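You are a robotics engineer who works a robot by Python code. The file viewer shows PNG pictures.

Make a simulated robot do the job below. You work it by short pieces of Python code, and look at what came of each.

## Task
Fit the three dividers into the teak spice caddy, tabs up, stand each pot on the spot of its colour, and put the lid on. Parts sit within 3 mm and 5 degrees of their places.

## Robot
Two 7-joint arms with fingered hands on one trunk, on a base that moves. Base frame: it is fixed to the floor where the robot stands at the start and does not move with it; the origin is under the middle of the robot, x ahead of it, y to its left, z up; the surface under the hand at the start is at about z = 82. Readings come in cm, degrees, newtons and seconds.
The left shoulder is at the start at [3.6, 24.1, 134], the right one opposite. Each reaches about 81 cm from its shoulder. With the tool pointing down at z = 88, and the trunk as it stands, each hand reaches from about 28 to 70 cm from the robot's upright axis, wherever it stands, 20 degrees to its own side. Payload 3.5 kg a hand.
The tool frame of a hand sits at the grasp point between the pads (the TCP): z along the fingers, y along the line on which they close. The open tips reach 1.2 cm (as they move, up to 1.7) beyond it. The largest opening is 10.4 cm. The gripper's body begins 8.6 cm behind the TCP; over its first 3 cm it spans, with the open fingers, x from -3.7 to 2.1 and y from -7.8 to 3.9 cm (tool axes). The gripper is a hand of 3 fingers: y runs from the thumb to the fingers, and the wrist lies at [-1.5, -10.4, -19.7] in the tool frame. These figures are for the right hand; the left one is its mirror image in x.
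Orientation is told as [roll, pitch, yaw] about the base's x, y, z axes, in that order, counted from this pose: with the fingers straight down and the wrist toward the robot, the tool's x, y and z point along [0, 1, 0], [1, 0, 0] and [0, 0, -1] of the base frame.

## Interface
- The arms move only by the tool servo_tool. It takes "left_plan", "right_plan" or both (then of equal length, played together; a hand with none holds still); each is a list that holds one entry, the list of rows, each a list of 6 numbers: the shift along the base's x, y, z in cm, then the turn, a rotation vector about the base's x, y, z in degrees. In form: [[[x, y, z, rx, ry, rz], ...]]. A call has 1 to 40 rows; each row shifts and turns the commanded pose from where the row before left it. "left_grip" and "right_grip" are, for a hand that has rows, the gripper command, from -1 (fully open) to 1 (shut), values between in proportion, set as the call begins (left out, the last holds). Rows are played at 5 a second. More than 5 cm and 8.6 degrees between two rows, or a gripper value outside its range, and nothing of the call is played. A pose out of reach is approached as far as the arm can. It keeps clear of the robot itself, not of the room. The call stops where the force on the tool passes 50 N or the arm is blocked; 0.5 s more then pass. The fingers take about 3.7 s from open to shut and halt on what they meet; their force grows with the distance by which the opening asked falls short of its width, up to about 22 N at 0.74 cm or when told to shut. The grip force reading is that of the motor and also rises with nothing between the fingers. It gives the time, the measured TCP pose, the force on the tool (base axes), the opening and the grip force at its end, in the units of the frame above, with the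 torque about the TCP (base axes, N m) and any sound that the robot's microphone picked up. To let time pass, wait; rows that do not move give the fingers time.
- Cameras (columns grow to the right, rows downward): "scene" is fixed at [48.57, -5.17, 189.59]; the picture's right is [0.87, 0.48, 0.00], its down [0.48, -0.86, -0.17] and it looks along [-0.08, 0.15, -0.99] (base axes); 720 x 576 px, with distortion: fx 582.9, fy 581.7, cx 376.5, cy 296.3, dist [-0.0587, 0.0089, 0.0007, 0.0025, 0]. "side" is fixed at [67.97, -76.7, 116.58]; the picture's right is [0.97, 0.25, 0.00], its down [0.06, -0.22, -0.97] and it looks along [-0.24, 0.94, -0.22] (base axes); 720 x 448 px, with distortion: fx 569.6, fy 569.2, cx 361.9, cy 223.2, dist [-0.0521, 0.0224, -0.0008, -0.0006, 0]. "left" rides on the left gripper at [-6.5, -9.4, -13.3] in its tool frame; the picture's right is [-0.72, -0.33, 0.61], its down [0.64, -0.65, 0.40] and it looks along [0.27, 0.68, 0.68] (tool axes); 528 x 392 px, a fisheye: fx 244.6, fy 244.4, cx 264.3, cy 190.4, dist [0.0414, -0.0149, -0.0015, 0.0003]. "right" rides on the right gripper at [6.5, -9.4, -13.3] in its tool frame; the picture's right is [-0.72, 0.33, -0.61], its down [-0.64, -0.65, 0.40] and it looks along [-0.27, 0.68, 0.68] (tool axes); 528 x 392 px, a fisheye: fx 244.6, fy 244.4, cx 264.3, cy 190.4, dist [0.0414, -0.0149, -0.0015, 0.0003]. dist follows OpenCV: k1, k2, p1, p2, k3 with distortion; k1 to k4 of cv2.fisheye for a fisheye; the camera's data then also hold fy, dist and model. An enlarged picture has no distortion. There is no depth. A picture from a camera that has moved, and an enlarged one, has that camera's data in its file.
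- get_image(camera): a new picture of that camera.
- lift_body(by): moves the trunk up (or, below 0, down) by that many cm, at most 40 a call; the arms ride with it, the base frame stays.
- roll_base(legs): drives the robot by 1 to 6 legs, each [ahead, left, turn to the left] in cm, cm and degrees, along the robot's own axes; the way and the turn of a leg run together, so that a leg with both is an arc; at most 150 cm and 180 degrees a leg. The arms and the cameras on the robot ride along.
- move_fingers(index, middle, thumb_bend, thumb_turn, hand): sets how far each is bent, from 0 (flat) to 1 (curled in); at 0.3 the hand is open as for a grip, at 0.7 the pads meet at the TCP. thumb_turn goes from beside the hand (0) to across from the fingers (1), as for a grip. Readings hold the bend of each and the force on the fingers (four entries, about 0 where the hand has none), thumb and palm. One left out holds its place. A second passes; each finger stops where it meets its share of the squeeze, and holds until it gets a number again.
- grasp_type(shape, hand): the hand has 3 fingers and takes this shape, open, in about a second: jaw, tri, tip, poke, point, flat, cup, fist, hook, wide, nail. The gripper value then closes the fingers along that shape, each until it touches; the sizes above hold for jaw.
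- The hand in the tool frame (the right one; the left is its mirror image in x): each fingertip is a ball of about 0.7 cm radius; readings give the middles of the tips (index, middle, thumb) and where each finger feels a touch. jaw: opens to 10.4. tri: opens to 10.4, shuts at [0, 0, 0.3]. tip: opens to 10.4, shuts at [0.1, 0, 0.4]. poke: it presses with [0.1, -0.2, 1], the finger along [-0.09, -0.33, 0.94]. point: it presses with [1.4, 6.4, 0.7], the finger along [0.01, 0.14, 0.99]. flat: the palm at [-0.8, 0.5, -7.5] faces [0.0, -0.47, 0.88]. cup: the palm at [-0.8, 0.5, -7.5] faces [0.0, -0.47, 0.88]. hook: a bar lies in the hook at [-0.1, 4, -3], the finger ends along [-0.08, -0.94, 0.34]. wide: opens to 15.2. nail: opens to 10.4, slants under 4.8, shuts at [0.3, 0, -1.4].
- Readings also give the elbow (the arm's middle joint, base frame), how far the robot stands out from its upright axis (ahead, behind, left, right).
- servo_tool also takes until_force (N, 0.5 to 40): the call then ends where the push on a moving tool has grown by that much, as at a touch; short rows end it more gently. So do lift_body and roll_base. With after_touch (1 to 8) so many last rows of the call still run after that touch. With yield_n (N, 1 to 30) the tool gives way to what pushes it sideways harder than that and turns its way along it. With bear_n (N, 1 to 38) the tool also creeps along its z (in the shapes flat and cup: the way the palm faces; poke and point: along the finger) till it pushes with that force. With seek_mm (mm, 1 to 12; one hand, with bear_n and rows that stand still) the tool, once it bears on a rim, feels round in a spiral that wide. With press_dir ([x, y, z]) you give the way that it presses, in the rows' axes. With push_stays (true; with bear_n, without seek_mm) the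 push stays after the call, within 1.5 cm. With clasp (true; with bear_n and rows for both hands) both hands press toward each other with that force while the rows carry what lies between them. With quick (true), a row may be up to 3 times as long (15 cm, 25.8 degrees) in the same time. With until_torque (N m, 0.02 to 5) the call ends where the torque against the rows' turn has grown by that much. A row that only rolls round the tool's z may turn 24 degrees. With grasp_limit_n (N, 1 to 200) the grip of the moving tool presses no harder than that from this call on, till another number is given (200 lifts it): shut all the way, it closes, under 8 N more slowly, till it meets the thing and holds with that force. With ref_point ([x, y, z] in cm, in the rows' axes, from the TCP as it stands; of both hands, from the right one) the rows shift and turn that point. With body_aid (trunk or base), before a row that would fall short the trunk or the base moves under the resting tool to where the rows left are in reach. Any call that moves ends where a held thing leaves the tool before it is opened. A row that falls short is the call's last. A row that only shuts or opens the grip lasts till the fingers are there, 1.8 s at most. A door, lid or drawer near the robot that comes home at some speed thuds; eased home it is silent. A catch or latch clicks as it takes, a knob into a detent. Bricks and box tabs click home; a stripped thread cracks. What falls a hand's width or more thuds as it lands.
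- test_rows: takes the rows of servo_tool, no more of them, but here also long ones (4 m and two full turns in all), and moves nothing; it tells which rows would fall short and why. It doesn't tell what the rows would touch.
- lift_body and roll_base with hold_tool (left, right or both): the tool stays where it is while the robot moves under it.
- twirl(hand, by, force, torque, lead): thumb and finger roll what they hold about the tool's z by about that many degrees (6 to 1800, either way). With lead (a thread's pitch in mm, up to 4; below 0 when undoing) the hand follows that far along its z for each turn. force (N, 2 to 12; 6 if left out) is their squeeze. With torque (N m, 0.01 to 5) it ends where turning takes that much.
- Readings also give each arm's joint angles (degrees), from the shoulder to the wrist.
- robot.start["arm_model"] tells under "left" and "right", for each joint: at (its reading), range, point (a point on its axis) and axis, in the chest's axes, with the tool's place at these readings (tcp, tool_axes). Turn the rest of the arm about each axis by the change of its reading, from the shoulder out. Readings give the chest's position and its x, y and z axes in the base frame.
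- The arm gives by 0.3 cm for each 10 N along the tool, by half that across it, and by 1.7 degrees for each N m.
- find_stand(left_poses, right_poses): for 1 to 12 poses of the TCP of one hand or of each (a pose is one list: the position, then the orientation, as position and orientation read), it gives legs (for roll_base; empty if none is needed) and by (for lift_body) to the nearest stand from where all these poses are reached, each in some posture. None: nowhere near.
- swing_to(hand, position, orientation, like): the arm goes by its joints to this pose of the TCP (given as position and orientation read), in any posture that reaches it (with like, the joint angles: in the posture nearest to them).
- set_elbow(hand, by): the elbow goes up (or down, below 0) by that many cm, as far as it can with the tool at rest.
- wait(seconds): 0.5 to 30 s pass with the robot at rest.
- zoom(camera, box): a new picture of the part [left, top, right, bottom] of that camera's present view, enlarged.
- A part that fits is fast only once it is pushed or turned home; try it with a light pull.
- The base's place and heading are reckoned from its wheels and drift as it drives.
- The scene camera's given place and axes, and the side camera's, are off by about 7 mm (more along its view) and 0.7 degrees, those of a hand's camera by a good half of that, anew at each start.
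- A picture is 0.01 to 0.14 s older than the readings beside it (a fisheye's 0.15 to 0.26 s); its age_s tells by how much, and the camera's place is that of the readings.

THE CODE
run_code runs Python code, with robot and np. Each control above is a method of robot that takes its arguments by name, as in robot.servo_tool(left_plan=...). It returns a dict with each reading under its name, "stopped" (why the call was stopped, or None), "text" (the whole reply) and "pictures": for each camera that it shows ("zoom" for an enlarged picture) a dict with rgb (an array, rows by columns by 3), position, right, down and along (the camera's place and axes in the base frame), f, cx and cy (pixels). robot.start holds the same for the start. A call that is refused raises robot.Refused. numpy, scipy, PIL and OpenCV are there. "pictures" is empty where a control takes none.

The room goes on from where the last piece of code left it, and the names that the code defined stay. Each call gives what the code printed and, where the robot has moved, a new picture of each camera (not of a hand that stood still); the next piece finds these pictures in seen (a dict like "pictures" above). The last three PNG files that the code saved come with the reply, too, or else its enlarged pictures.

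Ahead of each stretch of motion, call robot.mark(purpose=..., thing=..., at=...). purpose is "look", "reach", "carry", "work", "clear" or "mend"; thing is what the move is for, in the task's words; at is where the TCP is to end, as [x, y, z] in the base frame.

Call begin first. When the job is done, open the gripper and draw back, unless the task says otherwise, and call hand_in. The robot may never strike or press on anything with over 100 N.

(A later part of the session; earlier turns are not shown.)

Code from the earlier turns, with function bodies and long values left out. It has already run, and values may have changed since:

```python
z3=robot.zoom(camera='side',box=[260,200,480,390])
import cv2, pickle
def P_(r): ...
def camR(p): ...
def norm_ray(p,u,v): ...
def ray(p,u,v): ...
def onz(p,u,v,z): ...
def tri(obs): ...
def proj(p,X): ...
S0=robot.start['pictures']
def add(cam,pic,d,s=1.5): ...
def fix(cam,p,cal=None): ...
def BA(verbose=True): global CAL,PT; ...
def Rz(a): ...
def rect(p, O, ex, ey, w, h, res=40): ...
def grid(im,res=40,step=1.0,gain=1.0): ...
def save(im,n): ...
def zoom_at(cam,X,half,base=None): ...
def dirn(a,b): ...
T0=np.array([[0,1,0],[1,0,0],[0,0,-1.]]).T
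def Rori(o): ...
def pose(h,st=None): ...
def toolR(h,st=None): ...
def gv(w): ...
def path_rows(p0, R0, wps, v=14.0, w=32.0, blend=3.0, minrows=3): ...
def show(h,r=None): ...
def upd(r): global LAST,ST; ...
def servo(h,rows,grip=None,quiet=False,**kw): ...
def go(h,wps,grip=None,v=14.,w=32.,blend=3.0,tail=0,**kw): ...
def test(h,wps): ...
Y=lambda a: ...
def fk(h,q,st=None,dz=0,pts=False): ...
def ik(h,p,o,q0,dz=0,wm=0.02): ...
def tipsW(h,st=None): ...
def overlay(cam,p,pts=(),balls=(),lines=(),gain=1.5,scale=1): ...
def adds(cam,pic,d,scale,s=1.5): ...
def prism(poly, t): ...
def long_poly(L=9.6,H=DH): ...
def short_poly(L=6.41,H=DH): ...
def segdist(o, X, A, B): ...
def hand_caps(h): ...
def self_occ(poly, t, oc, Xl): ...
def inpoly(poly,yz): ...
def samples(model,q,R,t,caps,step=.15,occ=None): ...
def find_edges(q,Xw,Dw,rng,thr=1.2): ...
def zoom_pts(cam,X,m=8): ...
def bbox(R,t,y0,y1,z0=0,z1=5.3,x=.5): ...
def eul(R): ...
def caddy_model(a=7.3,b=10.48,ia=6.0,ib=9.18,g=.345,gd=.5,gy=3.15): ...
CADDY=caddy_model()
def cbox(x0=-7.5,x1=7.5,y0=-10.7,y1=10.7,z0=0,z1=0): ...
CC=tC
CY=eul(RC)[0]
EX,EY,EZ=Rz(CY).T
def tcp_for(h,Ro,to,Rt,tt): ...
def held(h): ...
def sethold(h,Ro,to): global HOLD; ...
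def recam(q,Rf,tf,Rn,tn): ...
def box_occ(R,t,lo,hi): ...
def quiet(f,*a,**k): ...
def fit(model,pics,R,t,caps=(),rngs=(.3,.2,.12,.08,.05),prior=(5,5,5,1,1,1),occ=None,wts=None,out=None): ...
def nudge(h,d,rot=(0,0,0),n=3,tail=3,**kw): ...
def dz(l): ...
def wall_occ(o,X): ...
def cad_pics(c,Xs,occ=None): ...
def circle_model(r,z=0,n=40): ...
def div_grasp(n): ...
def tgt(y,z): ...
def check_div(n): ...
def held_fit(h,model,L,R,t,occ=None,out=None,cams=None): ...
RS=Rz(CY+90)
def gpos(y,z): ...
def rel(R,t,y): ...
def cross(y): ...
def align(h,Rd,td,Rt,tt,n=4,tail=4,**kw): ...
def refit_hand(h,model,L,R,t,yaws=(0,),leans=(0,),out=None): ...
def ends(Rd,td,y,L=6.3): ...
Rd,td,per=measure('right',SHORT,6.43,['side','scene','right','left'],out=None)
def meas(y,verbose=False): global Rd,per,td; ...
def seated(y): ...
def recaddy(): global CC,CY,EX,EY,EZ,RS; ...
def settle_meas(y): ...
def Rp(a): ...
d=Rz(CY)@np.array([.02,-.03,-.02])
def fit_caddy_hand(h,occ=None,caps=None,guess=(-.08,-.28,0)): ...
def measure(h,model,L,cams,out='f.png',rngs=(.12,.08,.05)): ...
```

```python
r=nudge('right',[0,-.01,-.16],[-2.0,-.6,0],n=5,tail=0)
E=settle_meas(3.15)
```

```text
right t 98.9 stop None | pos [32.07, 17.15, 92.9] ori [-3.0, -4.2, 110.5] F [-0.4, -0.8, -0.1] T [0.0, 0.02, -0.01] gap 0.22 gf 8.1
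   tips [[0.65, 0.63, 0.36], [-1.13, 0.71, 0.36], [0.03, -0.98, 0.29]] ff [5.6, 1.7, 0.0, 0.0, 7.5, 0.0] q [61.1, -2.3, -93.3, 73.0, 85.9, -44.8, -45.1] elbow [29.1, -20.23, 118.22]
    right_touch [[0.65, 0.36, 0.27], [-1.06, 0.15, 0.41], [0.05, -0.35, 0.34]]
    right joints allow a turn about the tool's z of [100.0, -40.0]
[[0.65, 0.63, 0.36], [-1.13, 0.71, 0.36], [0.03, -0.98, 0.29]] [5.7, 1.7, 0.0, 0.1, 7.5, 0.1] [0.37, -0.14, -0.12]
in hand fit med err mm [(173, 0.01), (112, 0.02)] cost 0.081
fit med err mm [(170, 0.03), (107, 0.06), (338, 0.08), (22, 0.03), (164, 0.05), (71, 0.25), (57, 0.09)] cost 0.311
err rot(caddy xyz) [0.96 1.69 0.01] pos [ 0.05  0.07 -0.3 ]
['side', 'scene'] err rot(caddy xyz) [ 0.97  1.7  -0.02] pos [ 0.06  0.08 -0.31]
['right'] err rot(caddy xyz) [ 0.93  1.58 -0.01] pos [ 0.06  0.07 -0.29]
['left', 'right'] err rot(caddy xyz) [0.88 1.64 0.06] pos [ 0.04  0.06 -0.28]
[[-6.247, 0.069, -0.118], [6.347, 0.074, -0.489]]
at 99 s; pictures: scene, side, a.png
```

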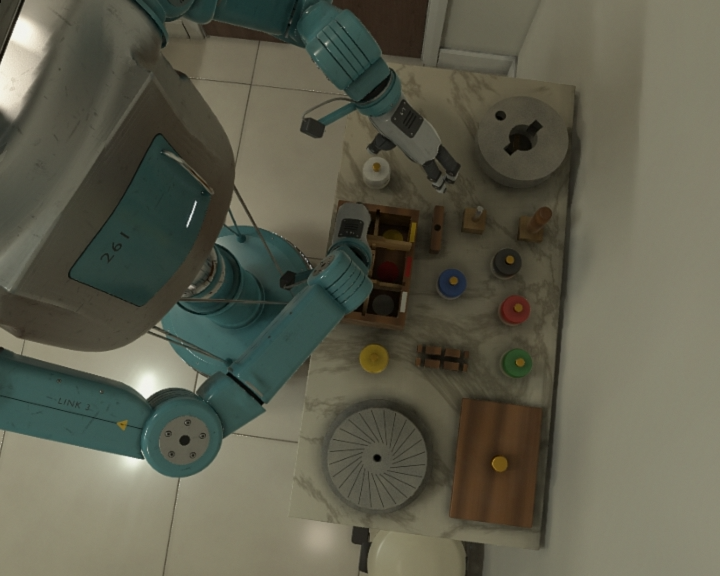

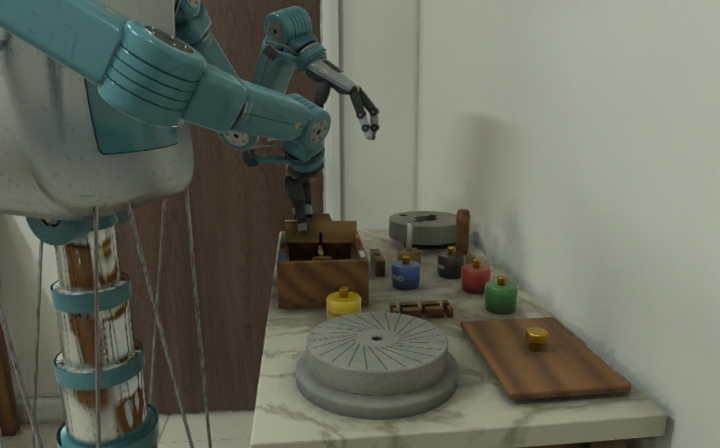

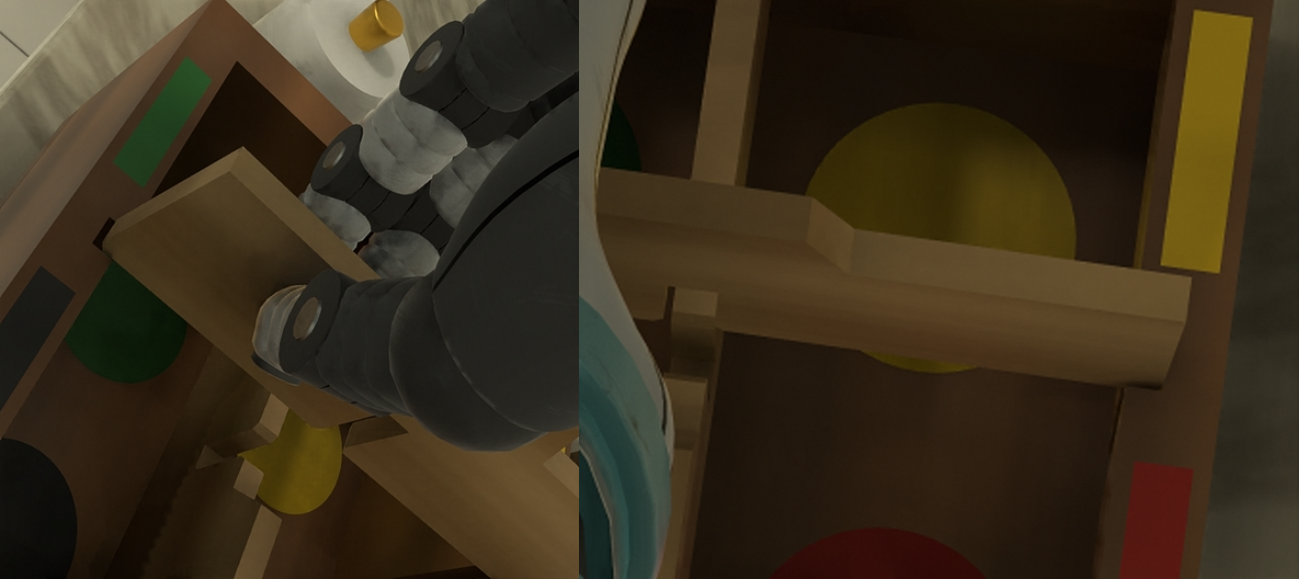

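```python
pT,RT=tcp_for('right',Rd,td,RS,gpos(3.18,-1.6));p,R=pose('right')
row=np.r_[pT-p,(RT*R.inv()).as_rotvec(degrees=True)]
w=np.array([.5,.7,1,1.3,1.5,1.6,1.7]);w/=w.sum()
r=servo('right',[[float(x) for x in row*k] for k in w]+dz([-.3]*15+[-.2,-.15]+[-.1]*6),until_force=3.5)
def cad_pics(c,Xs,occ=None):
    caps=hand_caps('left')+hand_caps('right')
    if c in('side','scene'):
        cp=[zoom_pts(c,cbox(),3)] if c=='side' else [zoom_pts(c,cbox(y0=0),3),zoom_pts(c,cbox(y1=0),3)]
        pr={'side':(.01,.1,.01,.1,.005,.1),'scene':(.0005,.0005,.1,.1,.1,.002)}[c]
        (Rf,tf),s=quiet(fit,CADDY,cp,Rz(CY),CC,caps,prior=pr,rngs=(.25,.15,.08,.05),occ=occ)
    else: Rf,tf,s=fit_caddy_hand(c,occ,guess=(-.08,-.25,0) if c=='right' else (0,0,0))
    print(c,'caddy seen',eul(Rf),tf-CC,s.strip())
    return [recam(zoom_pts(c,X),Rf,tf,Rz(CY),CC) for X in Xs]
seated(3.15)
```

```text
right t 105.6 stop stopped in row 28 (right hand): the force on the tool changed by as much as was asked; the commanded pose now lies on the row's line, as far along as the tool got | pos [31.99, 17.19, 86.49] ori [-5.0, -3.5, 110.5] F [-0.3, -0.6, 0.8] T [0.01, 0.03, -0.02] gap 0.15 gf 7.8
   tips [[0.6, 0.63, 0.41], [-1.12, 0.8, 0.41], [0.09, -1.02, 0.33]] ff [5.9, 1.4, 0.0, 0.0, 7.5, 0.0] q [52.0, -5.3, -91.5, 62.3, 82.2, -42.3, -55.3] elbow [26.34, -18.29, 115.02]
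    right_touch [[0.55, 0.2, 0.46], [-1.14, 0.22, 0.3], [0.08, -0.4, 0.38]]
    right joints allow a turn about the tool's z of [80.0, -30.0]
    stopped in row 28 (right hand) the force on the tool changed by as much as was asked; the commanded pose now lies on the row's line, as far along as the tool got
right caddy seen [20.27  0.13 -0.14] [-0.07 -0.45  0.11] fit med err mm [(218, 0.02), (230, 0.03)] cost 0.213
scene caddy seen [20.47 -0.    0.  ] [ 0.   -0.01  0.  ] fit med err mm [(283, 0.06), (275, 0.07)] cost 0.39
left caddy seen [20.39 -0.03 -0.04] [0.02 0.01 0.09] fit med err mm [(478, 0.05), (301, 0.05)] cost 0.186
fit med err mm [(10, 0.05), (123, 0.03), (66, 0.05)] cost 0.103
err rot(caddy xyz) [0.07 0.19 0.16] pos [-0.06  0.05 -6.57]
at 106 s; pictures: scene, right, side, f.png
```

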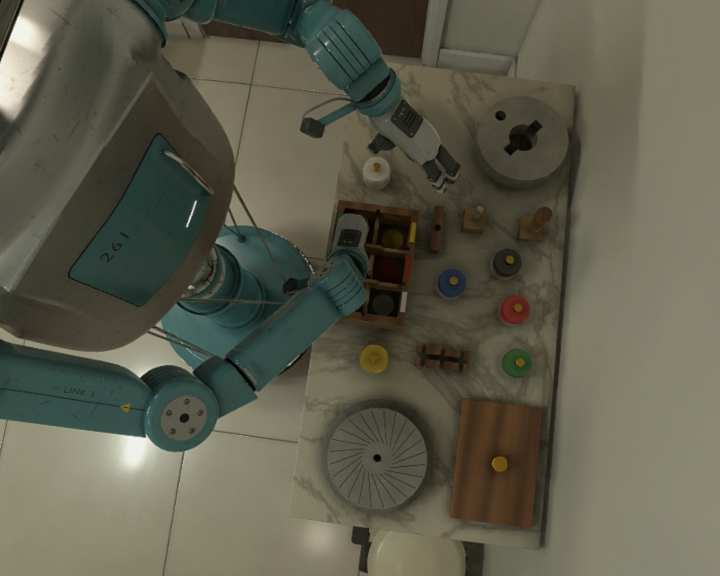

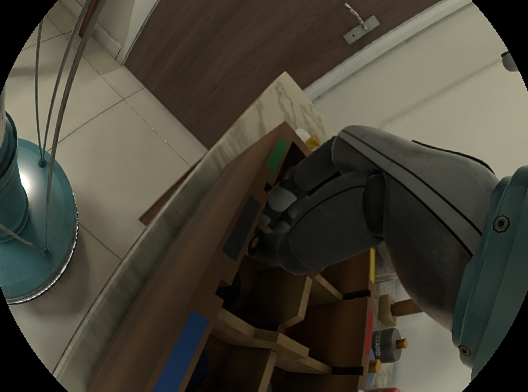

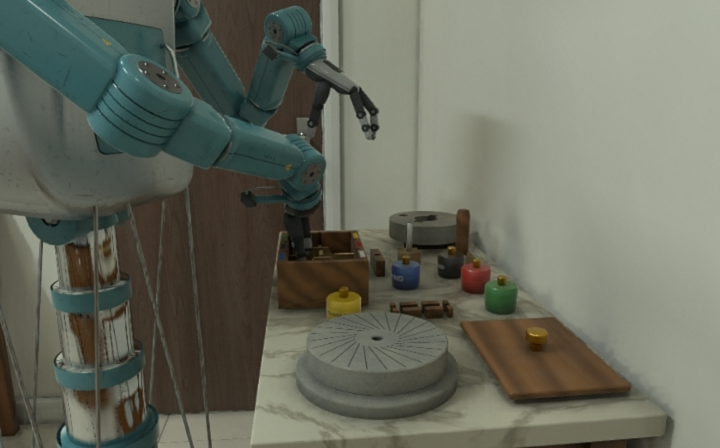

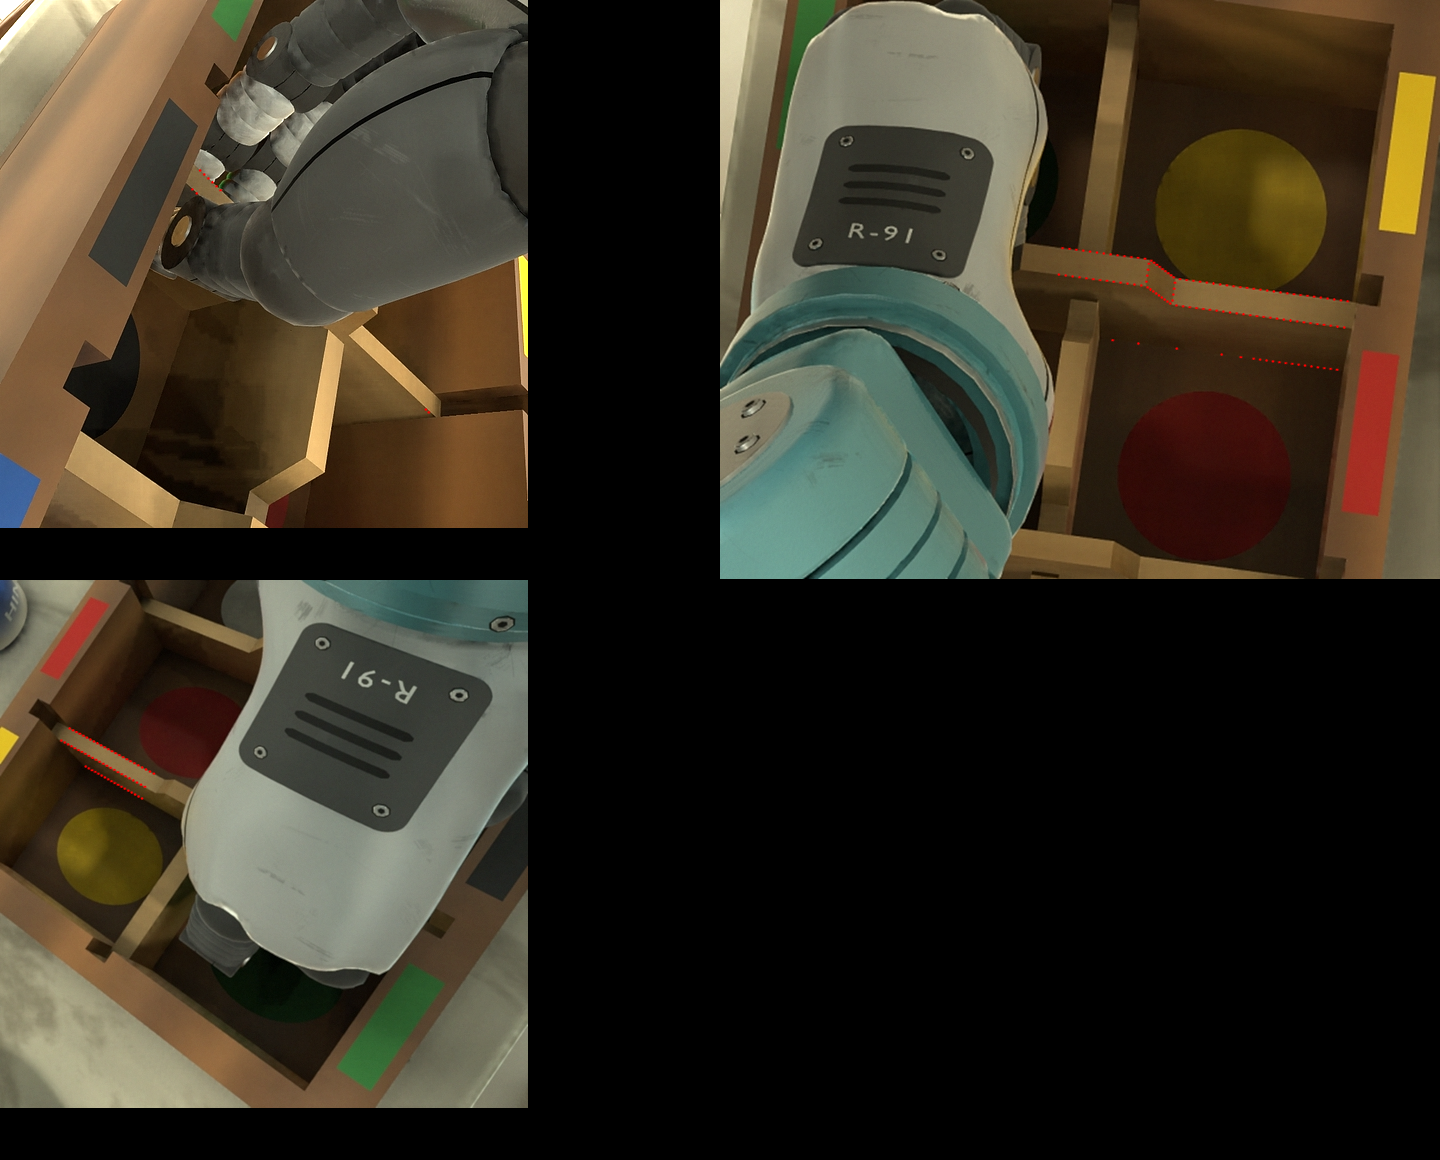

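```python
def profile(c,K,w=7,h=7,dzc=-2.8,res=110):
    q=zoom_pts(c,K+np.array([[a,b,z] for a in(-2.8,2.8) for b in(-2.8,2.8) for z in(-5.6,.2)]),2)
    d=K-q['position'];d[2]=0;d/=np.linalg.norm(d);e=np.cross(d,EZ)
    return grid(rect(q,K+[0,0,dzc],e,EZ,w,h,res),res,.5,1.8)
def top(K,z,w=7,res=110):
    q=zoom_pts('scene',K+np.array([[a,b,zz] for a in(-2.8,2.8) for b in(-2.8,2.8) for zz in(-5.6,.2)]),2)
    return grid(rect(q,K+[0,0,z],EX,EY,w,w,res),res,.5,1.8)
save(np.hstack([profile('side',PT['kG'],dzc=-3),top(PT['kY'],-1.5)]),'a.png')
save(np.hstack([profile('side',PT['kL'],dzc=-2),top(PT['kL'],0)]),'b.png')
for k in PT:
    if k[0]=='k': print(k,PT[k])
```

```text
kB [50.65 19.92 87.53]
kG [67.55 12.44 87.52]
kK [57.83 28.14 87.52]
kL [72.45 -4.7  86.01]
kR [63.02 20.96 87.52]
kW [28.25 32.48 87.52]
kY [44.66  1.15 87.53]
at 106 s; pictures: a.png, b.png
```

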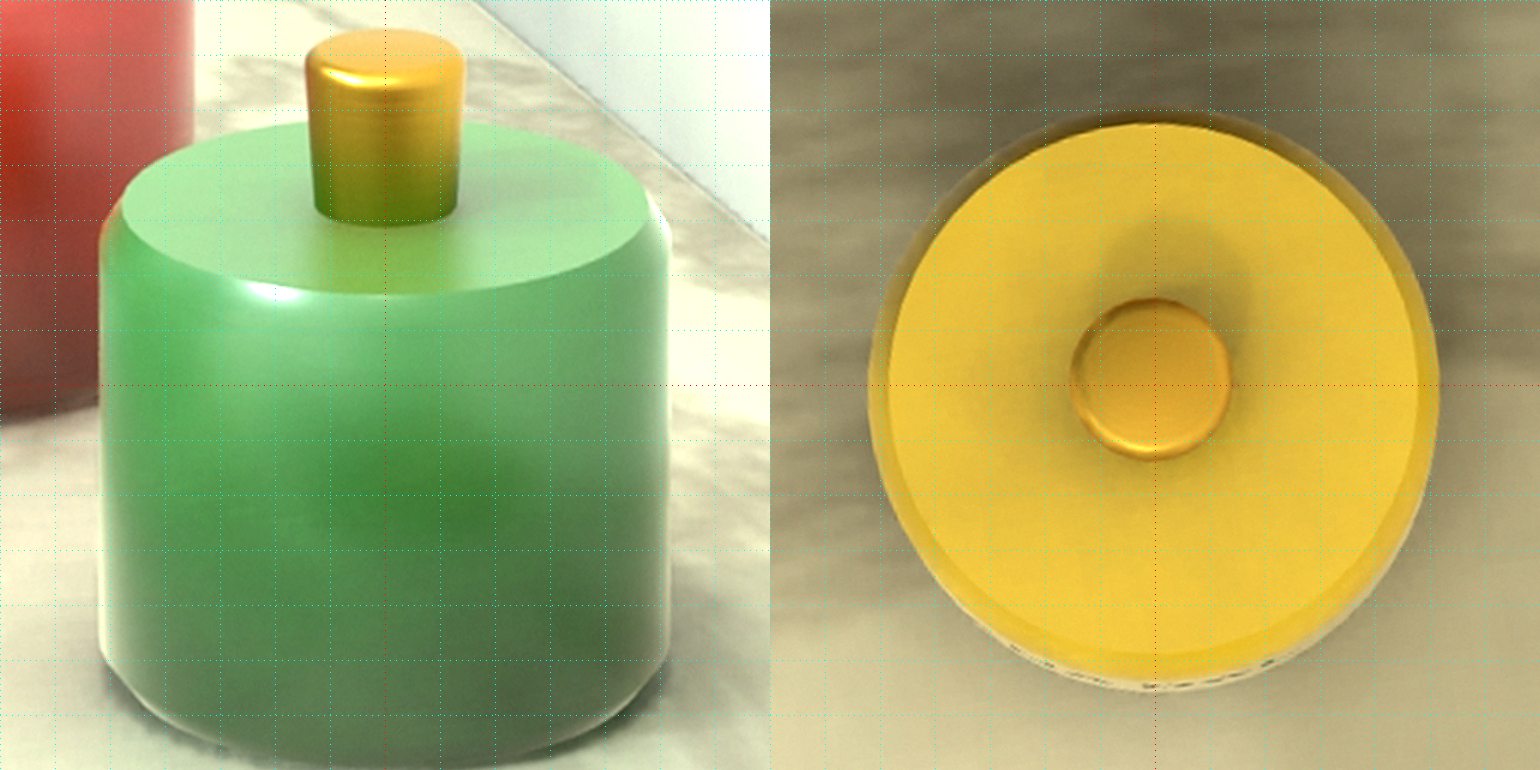

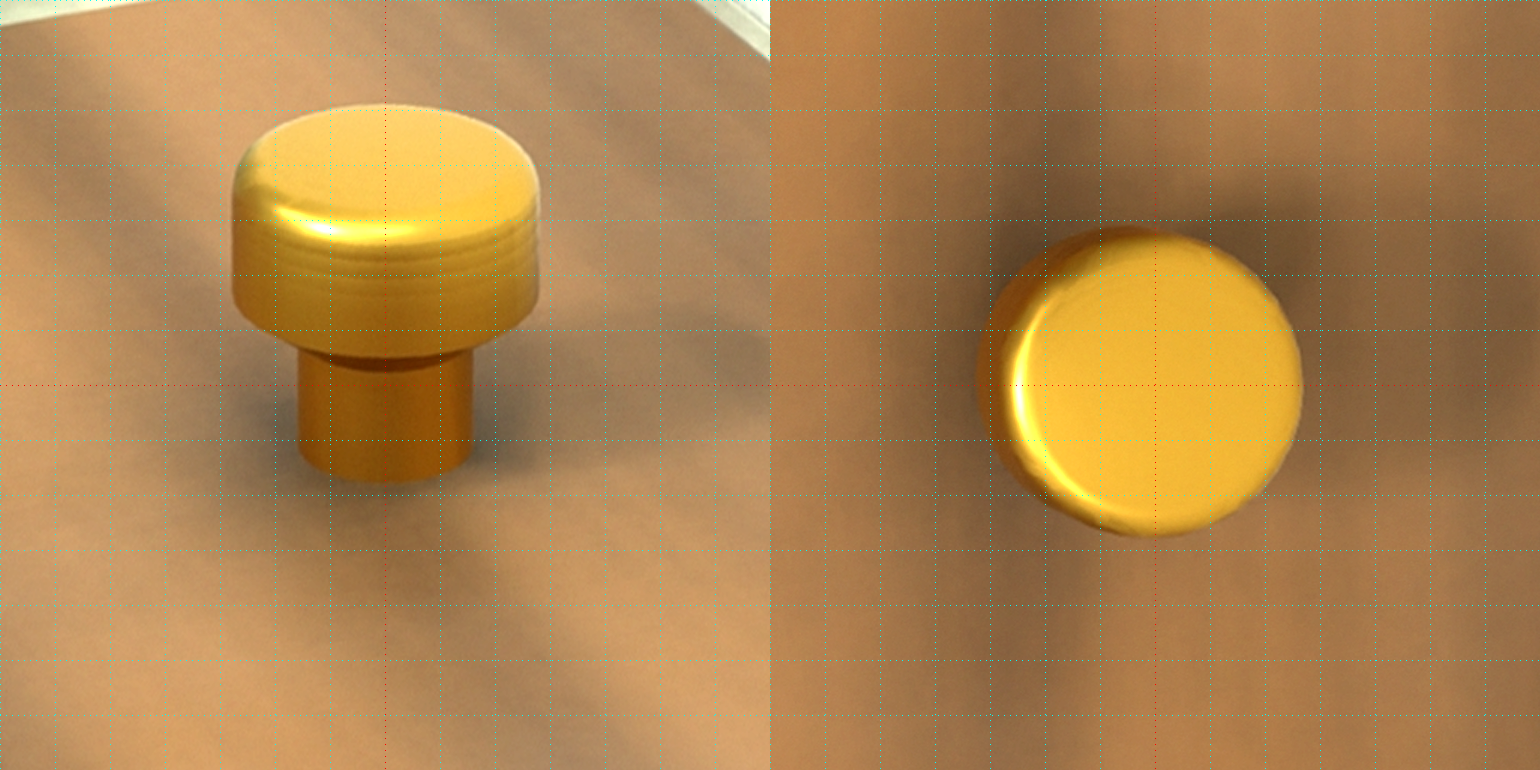

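```python
CELL=dict(G=(-3.15,6.3),Y=(3.15,6.3),K=(-3.15,0),R=(3.15,0),B=(-3.15,-6.3),W=(3.15,-6.3))
def cellp(k,z=-6.59): return CC+Rz(CY)@[*CELL[k],z]
def PZ(p,z,y): return [float(p[0]),float(p[1]),float(z),0,0,float(y)]
Lp=[PZ(PT['kK'],87.4,-15),PZ(cellp('K'),88.7,-60),PZ(cellp('K'),96,-60),PZ(PT['kR'],87.4,-15),PZ(cellp('R'),88.7,-70),PZ(PT['kG'],87.4,-15),PZ(cellp('G'),88.7,-25),PZ(cellp('G'),96.5,-25),PZ(PT['kY'],87.4,-70),PZ(cellp('Y'),88.7,-115),PZ(cellp('Y'),96.5,-115)]
Rp_=[PZ(PT['kB'],87.4,55),PZ(cellp('B'),88.7,65),PZ(PT['kW'],87.4,85),PZ(cellp('W'),88.7,155),PZ(cellp('W'),96.5,155),PZ(PT['kL'],85.3,20),PZ(CC,93,20)]
def fs(**k):
    r=robot.find_stand(**k);return r['text'].replace('\n',' ')
print('L',fs(left_poses=Lp));print('R',fs(right_poses=Rp_[:5]));print('all',fs(left_poses=Lp,right_poses=Rp_))
for p in Lp: print(np.round(p,1),fs(left_poses=[p]))
for p in Rp_: print(np.round(p,1),fs(right_poses=[p]))
```

```text
L legs: [[15.0, -15.0, 0.0]] by: 0.0
R legs: [[0.0, 0.0, 15.0]] by: -20.0
all legs: None by: None
[ 57.8  28.1  87.4   0.    0.  -15. ] legs: [] by: -10.0
[ 33.3  14.4  88.7   0.    0.  -60. ] legs: [] by: 0.0
[ 33.3  14.4  96.    0.    0.  -60. ] legs: [] by: 10.0
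[ 63.   21.   87.4   0.    0.  -15. ] legs: [] by: -20.0
[ 39.2  16.6  88.7   0.    0.  -70. ] legs: [] by: 0.0
[ 67.5  12.4  87.4   0.    0.  -15. ] legs: [] by: -30.0
[ 31.1  20.3  88.7   0.    0.  -25. ] legs: [] by: 0.0
[ 31.1  20.3  96.5   0.    0.  -25. ] legs: [] by: 0.0
[ 44.7   1.1  87.4   0.    0.  -70. ] legs: [] by: -10.0
[  37.    22.5   88.7    0.     0.  -115. ] legs: [] by: -10.0
[  37.    22.5   96.5    0.     0.  -115. ] legs: [] by: 0.0
[50.7 19.9 87.4  0.   0.  55. ] legs: [[7.5, 7.5, 0.0]] by: -10.0
[35.5  8.5 88.7  0.   0.  65. ] legs: [] by: 0.0
[28.3 32.5 87.4  0.   0.  85. ] legs: [[7.5, 7.5, 0.0]] by: -10.0
[ 41.4  10.7  88.7   0.    0.  155. ] legs: [[7.5, 7.5, 0.0]] by: -20.0
[ 41.4  10.7  96.5   0.    0.  155. ] legs: [[7.5, 7.5, 0.0]] by: -10.0
[72.4 -4.7 85.3  0.   0.  20. ] legs: [[7.5, 0.0, 0.0]] by: -30.0
[36.3 15.5 93.   0.   0.  20. ] legs: [] by: 0.0
at 106 s; pictures: scene, side
```

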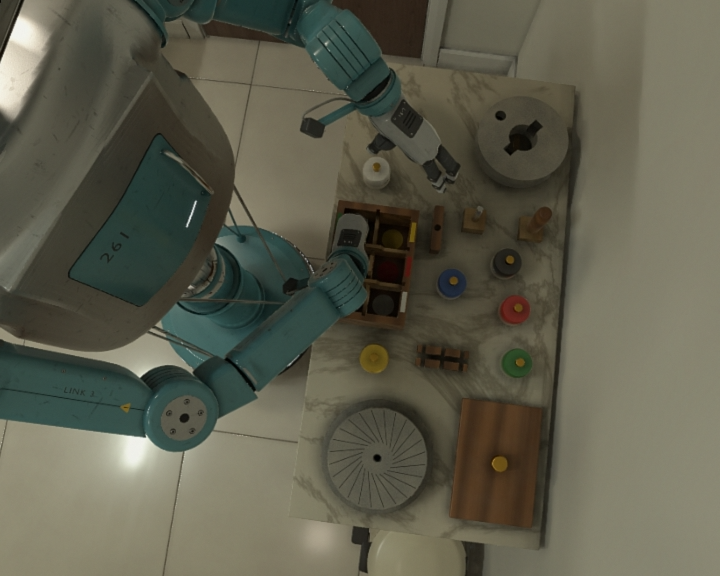

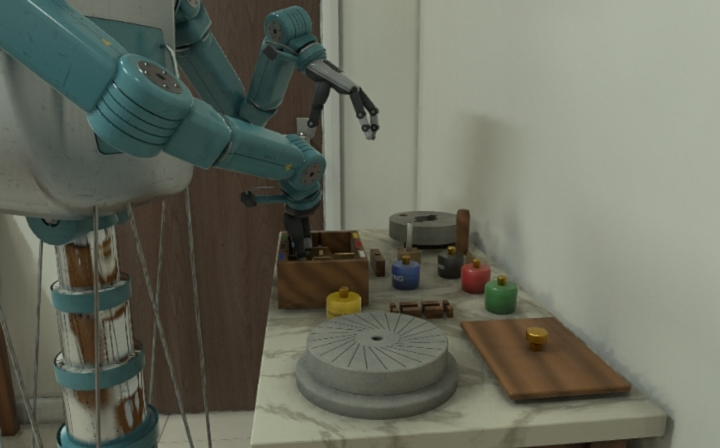

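```python
def rev_model(circles,cones,hide=None):
    def fn(model,q,R,t,caps,occ=None):
        oc=(q['position']-t)@R;ph=np.arctan2(oc[1],oc[0]);dh=np.hypot(oc[0],oc[1]);Xs=[];Ds=[]
        for r,z,part in circles:
            a=np.linspace(0,2*np.pi,int(r*40),endpoint=False)
            if part=='near': a=a[np.cos(a-ph)>min(.95,r/dh+.25)]
            if part=='far': a=a[np.cos(a-ph)<-.3]
            X=np.c_[r*np.cos(a),r*np.sin(a),a*0+z];D=np.c_[-np.sin(a),np.cos(a),a*0]
            if hide and r>hide[0]+.1 and len(X):
                k=segdist(oc,X,np.array([0,0,hide[1]]),np.array([0,0,hide[2]]))>hide[0]+.12;X,D=X[k],D[k]
            Xs.append(X);Ds.append(D)
        for r0,z0,r1,z1 in cones:
            if dh>r0*2:
                for sg in(1,-1):
                    a=ph+sg*np.arccos(r0/dh);s=np.linspace(0,1,max(3,int(abs(z1-z0)/.1*dh/np.linalg.norm(oc))));rr=r0+(r1-r0)*s
                    X=np.c_[rr*np.cos(a),rr*np.sin(a),z0+(z1-z0)*s];d=X[-1]-X[0];Xs.append(X);Ds.append(np.tile(d/np.linalg.norm(d),(len(X),1)))
        X=np.vstack(Xs);D=np.vstack(Ds);Xw=X@R.T+t
        uv=proj(q,Xw);H,W=q['rgb'].shape[:2];ok=(uv[:,0]>8)&(uv[:,0]<W-8)&(uv[:,1]>8)&(uv[:,1]<H-8)
        for A,B,rr in caps: ok&=segdist(q['position'],Xw,A,B)>rr
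        if occ is not None: ok&=~occ(q['position'],Xw)
        return X[ok],D[ok]
    return dict(fn=fn)
POT=rev_model([(2.39,-1.36,'all'),(.65,-1.36,'near'),(.68,-.04,'far'),(2.58,-5.3,'near')],[(2.59,-1.9,2.59,-5.2),(.73,-.25,.655,-1.3)],hide=(.73,-.3,-1.3))
PH=5.53
def pbox(t,R=np.eye(3)): return t+np.array([[2.7*np.cos(a),2.7*np.sin(a),z] for a in np.arange(8)*np.pi/4 for z in(-5.6,-1.2)]+[[0,0,.6]])@R.T
KP={}
for k in 'KRGYBW':
    t=PT['k'+k];pics=[zoom_pts(c,pbox(t),4) for c in(['scene','left'] if k=='W' else ['scene','side','left'])]
    a,b=fit(POT,pics,np.eye(3),t,prior=(1e-3,1e-3,1e-3,.3,.3,.05),rngs=(.2,.12,.08),out='f.png' if k=='K' else None);KP[k]=b;print(k,b,b-t)
for n,o_ in dict(handle=[(S0['scene'],544,214),(z3,579,23)],pin=[(S0['scene'],479,209),(z3,451,53)]).items():
    print(n,tri([(fix('scene',o_[0][0]),*o_[0][1:]),(fix('side',o_[1][0]),*o_[1][1:])]))
print('door',onz(S0['scene'],205,37,0),onz(S0['scene'],420,62,0))
def up(p,z): return np.r_[p[:2],z]
seq=[]
for k,y0,y1 in [('K',-20,-60),('R',-5,-70),('Y',-70,-115)]:
    seq+=[(up(KP[k],96.5),Y(y0)),(up(KP[k],87.4),Y(y0)),(up(KP[k],96.5),Y(y0)),(up(cellp(k),96.5),Y(y1)),(up(cellp(k),88.7),Y(y1)),(up(cellp(k),93),Y(y1))]
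test('left',seq)
```

```text
fit med err mm [(182, 0.15), (193, 0.15), (200, 0.52)] cost 1.338
K [57.86 28.17 87.55] [0.03 0.02 0.03]
fit med err mm [(179, 0.07), (196, 0.1), (175, 0.35)] cost 0.972
R [63.02 20.98 87.54] [0.01 0.01 0.02]
fit med err mm [(179, 0.11), (207, 0.11), (189, 0.38)] cost 1.135
G [67.55 12.44 87.54] [0.01 0.   0.02]
fit med err mm [(158, 0.12), (208, 0.08), (77, 0.36)] cost 0.734
Y [44.65  1.1  87.58] [-0.01 -0.05  0.06]
fit med err mm [(176, 0.1), (206, 0.2), (193, 0.37)] cost 1.092
B [50.66 19.9  87.56] [ 0.01 -0.02  0.03]
fit med err mm [(183, 0.25), (177, 0.1)] cost 0.818
W [28.25 32.44 87.74] [-0.   -0.03  0.22]
handle (array([59.04, 36.47, 93.15]), array([0.07, 0.07]))
pin (array([48.74, 32.8 , 90.8 ]), array([0.06, 0.06]))
door [-68.18  76.43  -0.  ] [  5.33 104.83   0.  ]
left left hand would fall short: row 4, 5, 6, 14, 15, 16, 17, 18 (row 4: the arm would meet the other arm; short by 3.5 cm and 5.0 degrees; another posture of the arm reaches the last pose; with body_aid the robot looks for a place from which the rows are in reach)
left fingertips at the last pose, as now bent (base frame): [[34.0, 17.4, 92.6], [35.5, 16.6, 92.5], [39.5, 27.7, 92.7]]
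at 106 s; pictures: scene, side, f.png
```

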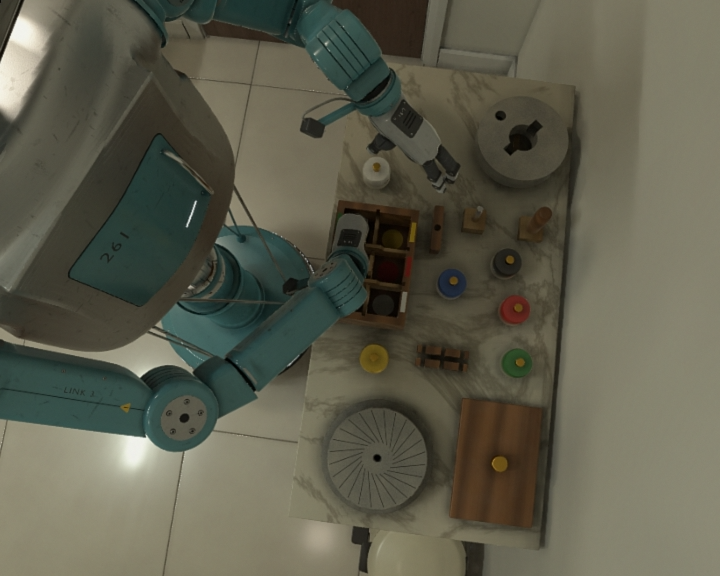

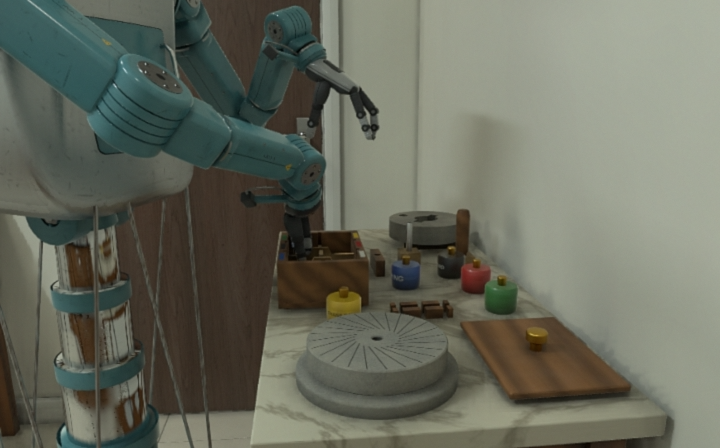

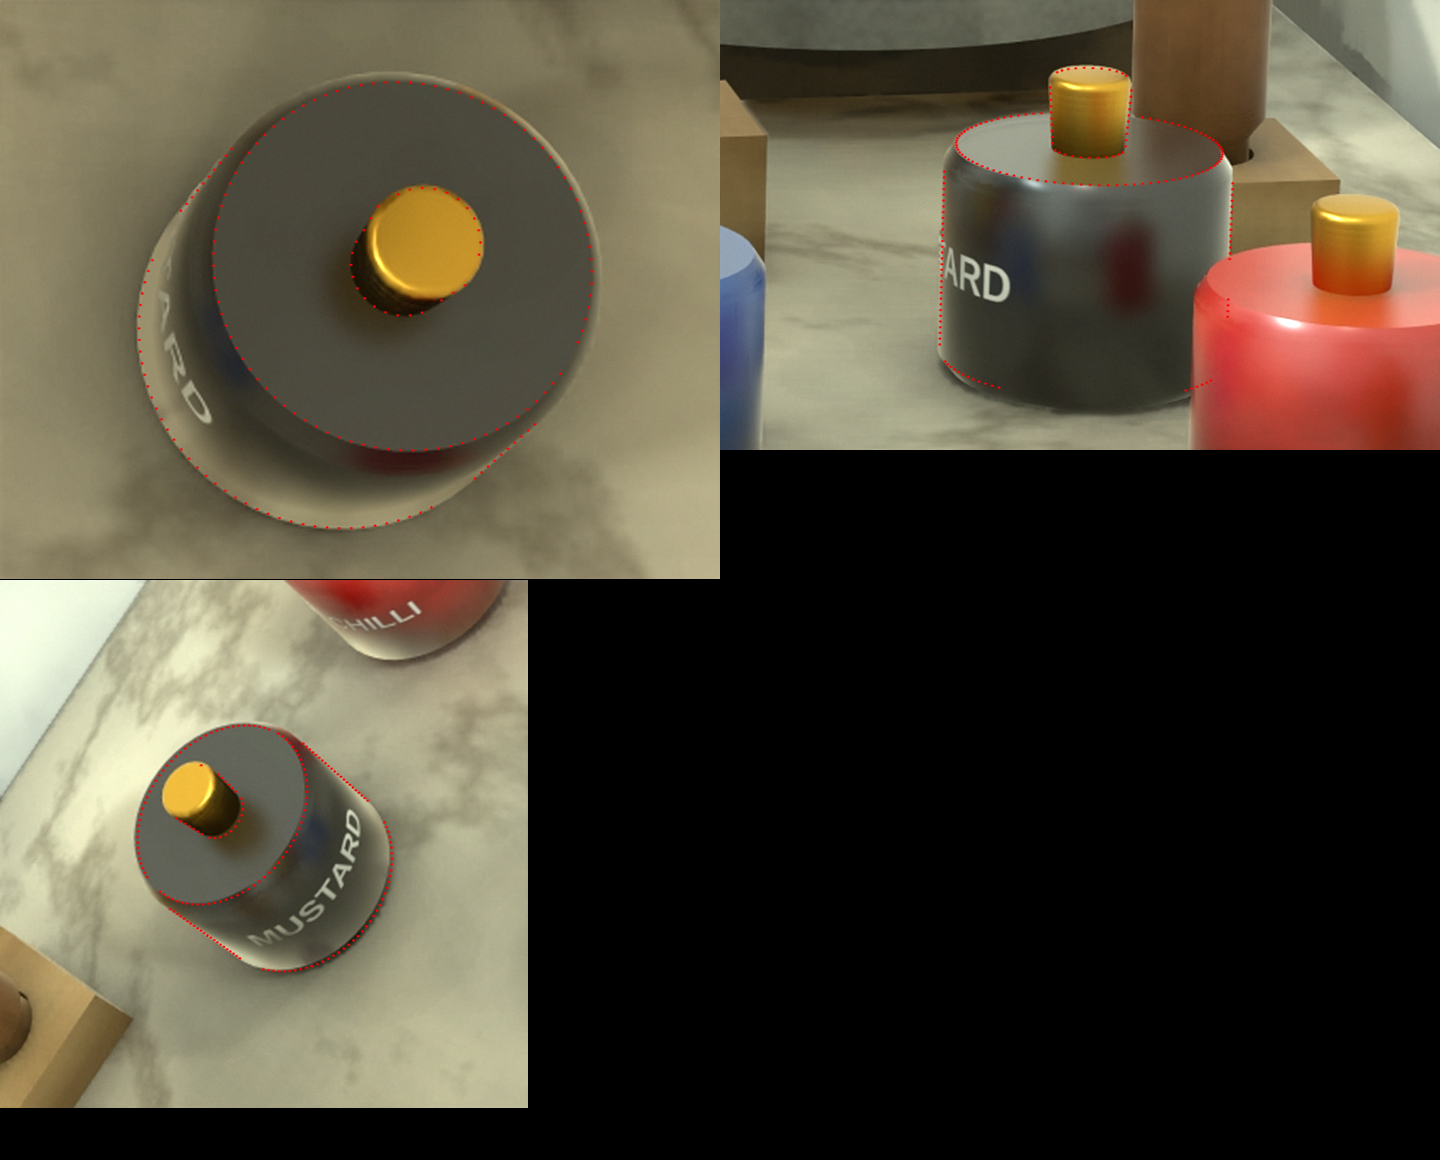

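```python
def knob_tcp(h,K,yaw,dzz=0):
    Rt=Rori(Y(yaw)).as_matrix()@T0
    return K-Rt@np.array([.25 if h=='left' else -.25,.12,0])+[0,0,dzz]
def both(wl,wr,lg=None,rg=None,v=12,w=35,blend=3,lagl=0,lagr=0,dry=False):
    A=[[0.]*6]*lagl+path_rows(*pose('left'),wl,v,w,blend);B=[[0.]*6]*lagr+path_rows(*pose('right'),wr,v,w,blend)
    n=max(len(A),len(B));A+=[[0.]*6]*(n-len(A));B+=[[0.]*6]*(n-len(B))
    if dry: return robot.test_rows(left_plan=[A],right_plan=[B])['text']
    k={}
    if lg is not None:k['left_grip']=lg
    if rg is not None:k['right_grip']=rg
    r=upd(robot.servo_tool(left_plan=[A],right_plan=[B],**k));show('left');show('right');return r
p0,R0=pose('right')
robot.mark(purpose='clear',thing='second short divider',at=[float(x) for x in p0+[0,0,6.5]])
r=servo('right',[[0.]*6]*2,grip=gv(1.6))
r=go('right',[(p0+[0,0,6.5],R0)],v=8)
g=knob_tcp('left',KP['K'],-20,1.6)
wl=[(g+[0,0,6],Y(-20)),(g,Y(-20))];wr=[([34,-20,102],Y(30))]
tx=both(wl,wr,dry=True);print(tx)
if tx.count('every row')>=1 and 'fall short' not in tx:
    robot.mark(purpose='reach',thing='black pot',at=[float(x) for x in knob_tcp('left',KP['K'],-20,-.1)])
    r=both(wl,wr,lg=gv(2.3),rg=gv(2.4))
    r=upd(robot.wait(seconds=0.5))
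```

```text
right t 107.2 stop None | pos [32.08, 17.14, 86.46] ori [-5.0, -3.5, 110.5] F [-0.2, 0.0, -0.2] T [0.01, -0.02, 0.03] gap 1.37 gf 0.0
   tips [[0.53, 1.52, 0.47], [-1.04, 1.55, 0.43], [0.01, -1.52, 0.32]] ff [0.0, 0.0, 0.0, 0.0, 0.1, 0.0] q [52.0, -5.1, -91.4, 62.4, 82.2, -42.3, -55.4] elbow [26.03, -18.42, 114.47]
    right_mean force [0.03, -0.1, 0.46]
    right joints allow a turn about the tool's z of [80.0, -30.0]
right t 109.1 stop None | pos [32.05, 17.06, 93.09] ori [-5.0, -3.5, 110.5] F [0.3, 1.2, 0.0] T [0.01, 0.04, 0.01] gap 1.37 gf 0.1
   tips [[0.53, 1.52, 0.47], [-1.04, 1.55, 0.43], [0.01, -1.52, 0.32]] ff [0.1, 0.1, 0.0, 0.1, 0.0, 0.1] q [58.2, -1.6, -89.9, 75.6, 78.4, -47.2, -42.7] elbow [28.21, -20.41, 117.05]
    right joints allow a turn about the tool's z of [90.0, -50.0]
every row is in reach
left fingertips at the last pose, as now bent (base frame): [[62.9, 25.3, 88.8], [63.5, 26.9, 88.7], [52.1, 29.9, 88.9]]
right fingertips at the last pose, as now bent (base frame): [[34.8, -18.7, 101.5], [35.7, -20.2, 101.5], [32.4, -20.8, 101.7]]
left t 113.2 stop None | pos [57.85, 27.94, 88.97] ori [-0.2, 0.3, -19.9] F [0.4, 0.0, 0.6] T [-0.03, 0.01, -0.03] gap 2.21 gf 0.0
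   tips [[-0.56, 1.95, 0.39], [1.13, 1.87, 0.37], [0.02, -1.92, 0.34]] ff [0.1, 0.0, 0.1, 0.0, 0.1, 0.0] q [34.1, 22.3, -19.6, 63.7, 38.8, -54.2, -16.8] elbow [20.57, 34.71, 111.18]
    left joints allow a turn about the tool's z of [40.0, -100.0]
right t 113.2 stop None | pos [33.85, -20.02, 102.05] ori [0.2, 0.0, 30.0] F [0.0, -0.1, 0.3] T [-0.01, -0.03, -0.03] gap 2.13 gf 0.1
   tips [[0.55, 1.86, 0.36], [-1.08, 1.89, 0.4], [0.02, -1.94, 0.3]] ff [0.0, 0.0, 0.0, 0.1, 0.0, 0.0] q [43.1, 69.3, -67.9, 139.9, 35.1, -58.5, 46.2] elbow [12.92, -51.51, 124.7]
    right joints allow a turn about the tool's z of [60.0, -230.0]
at 114 s; pictures: scene, right, left, side
```

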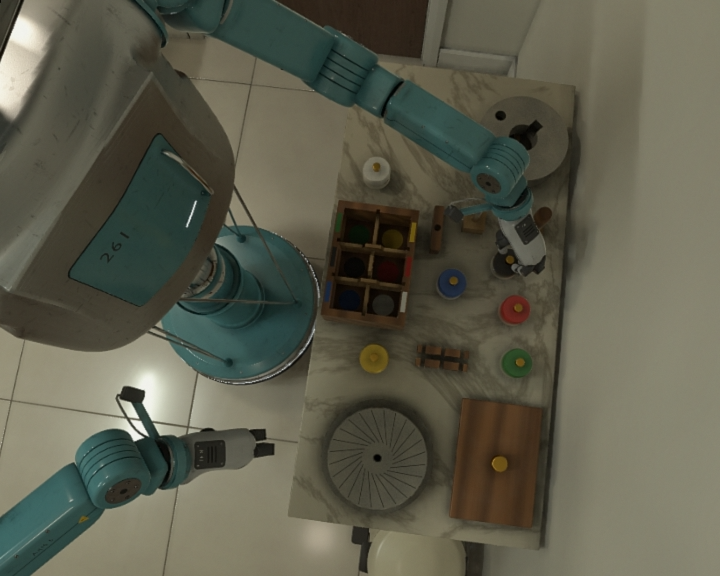

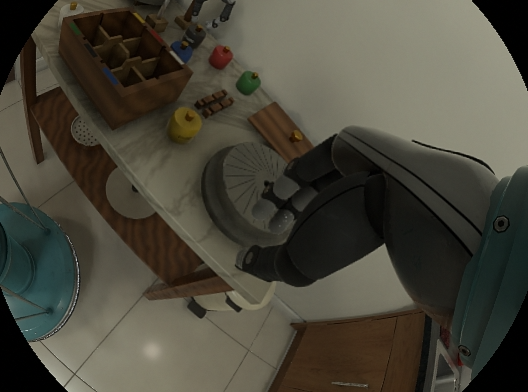

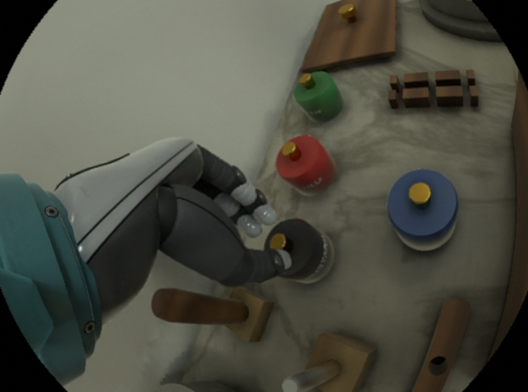

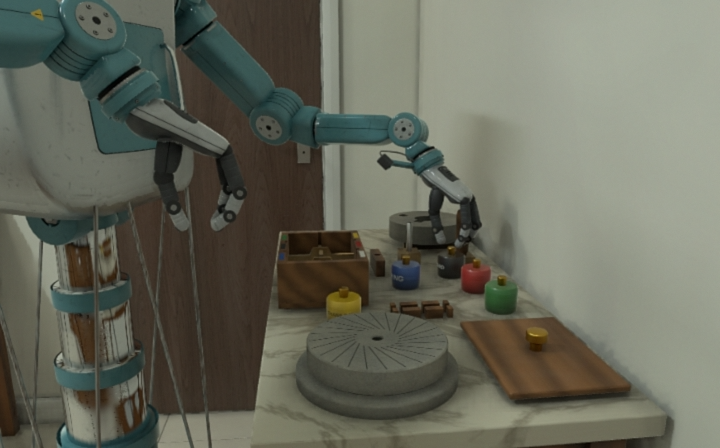

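```python
def intool(h,X): return (X-pose(h)[0])@toolR(h)
def pot_in_hand(h,t,R=np.eye(3),free=False,out=None,occ=None):
    q=zoom_pts(h,pbox(t,R),10);best=None
    for d in [(0,0,0),(.3,0,0),(-.3,0,0),(0,.3,0),(0,-.3,0)]:
        (a,b),s=quiet(fit,POT,[q],R,t+np.array(d),hand_caps(h),prior=(8,8,1e-3,.6,.6,.3) if free else (.05,.05,1e-3,.6,.6,.3),rngs=(.45,.3,.2,.12,.08),occ=occ)
        n=sum(x[0] for x in eval(s.split('mm')[1].split('cost')[0]));c=float(s.split('cost')[1])
        if best is None or n*(1.5-c)>best[0]: best=(n*(1.5-c),a,b,s)
    print(best[3].strip())
    if out: quiet(fit,POT,[q],best[1],best[2],hand_caps(h),prior=(1e-3,)*6,rngs=(.08,),out=out,occ=occ)
    return best[1],best[2]
def look_knob(h,K,cams=('side','scene')):
    ims=[]
    for c in (h,)+tuple(cams):
        z=zoom_at(c,K+[0,0,.3],55 if c==h else 35);im=overlay(c,z,balls=[(t,.65) for t in tipsW(h)],pts=[K],gain=1.8)
        ims.append(cv2.resize(im,None,fx=528/im.shape[0],fy=528/im.shape[0]))
    save(np.hstack(ims),'a.png')
a,b=pot_in_hand('left',KP['K'],out='f.png');print(b-KP['K'],'tool',intool('left',b),intool('left',KP['K']))
look_knob('left',KP['K'])
```

```text
fit med err mm [(146, 0.04)] cost 0.289
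[0.13 0.11 0.15] tool [0.36 0.04 1.27] [ 0.22 -0.05  1.42]
at 114 s; pictures: f.png
```

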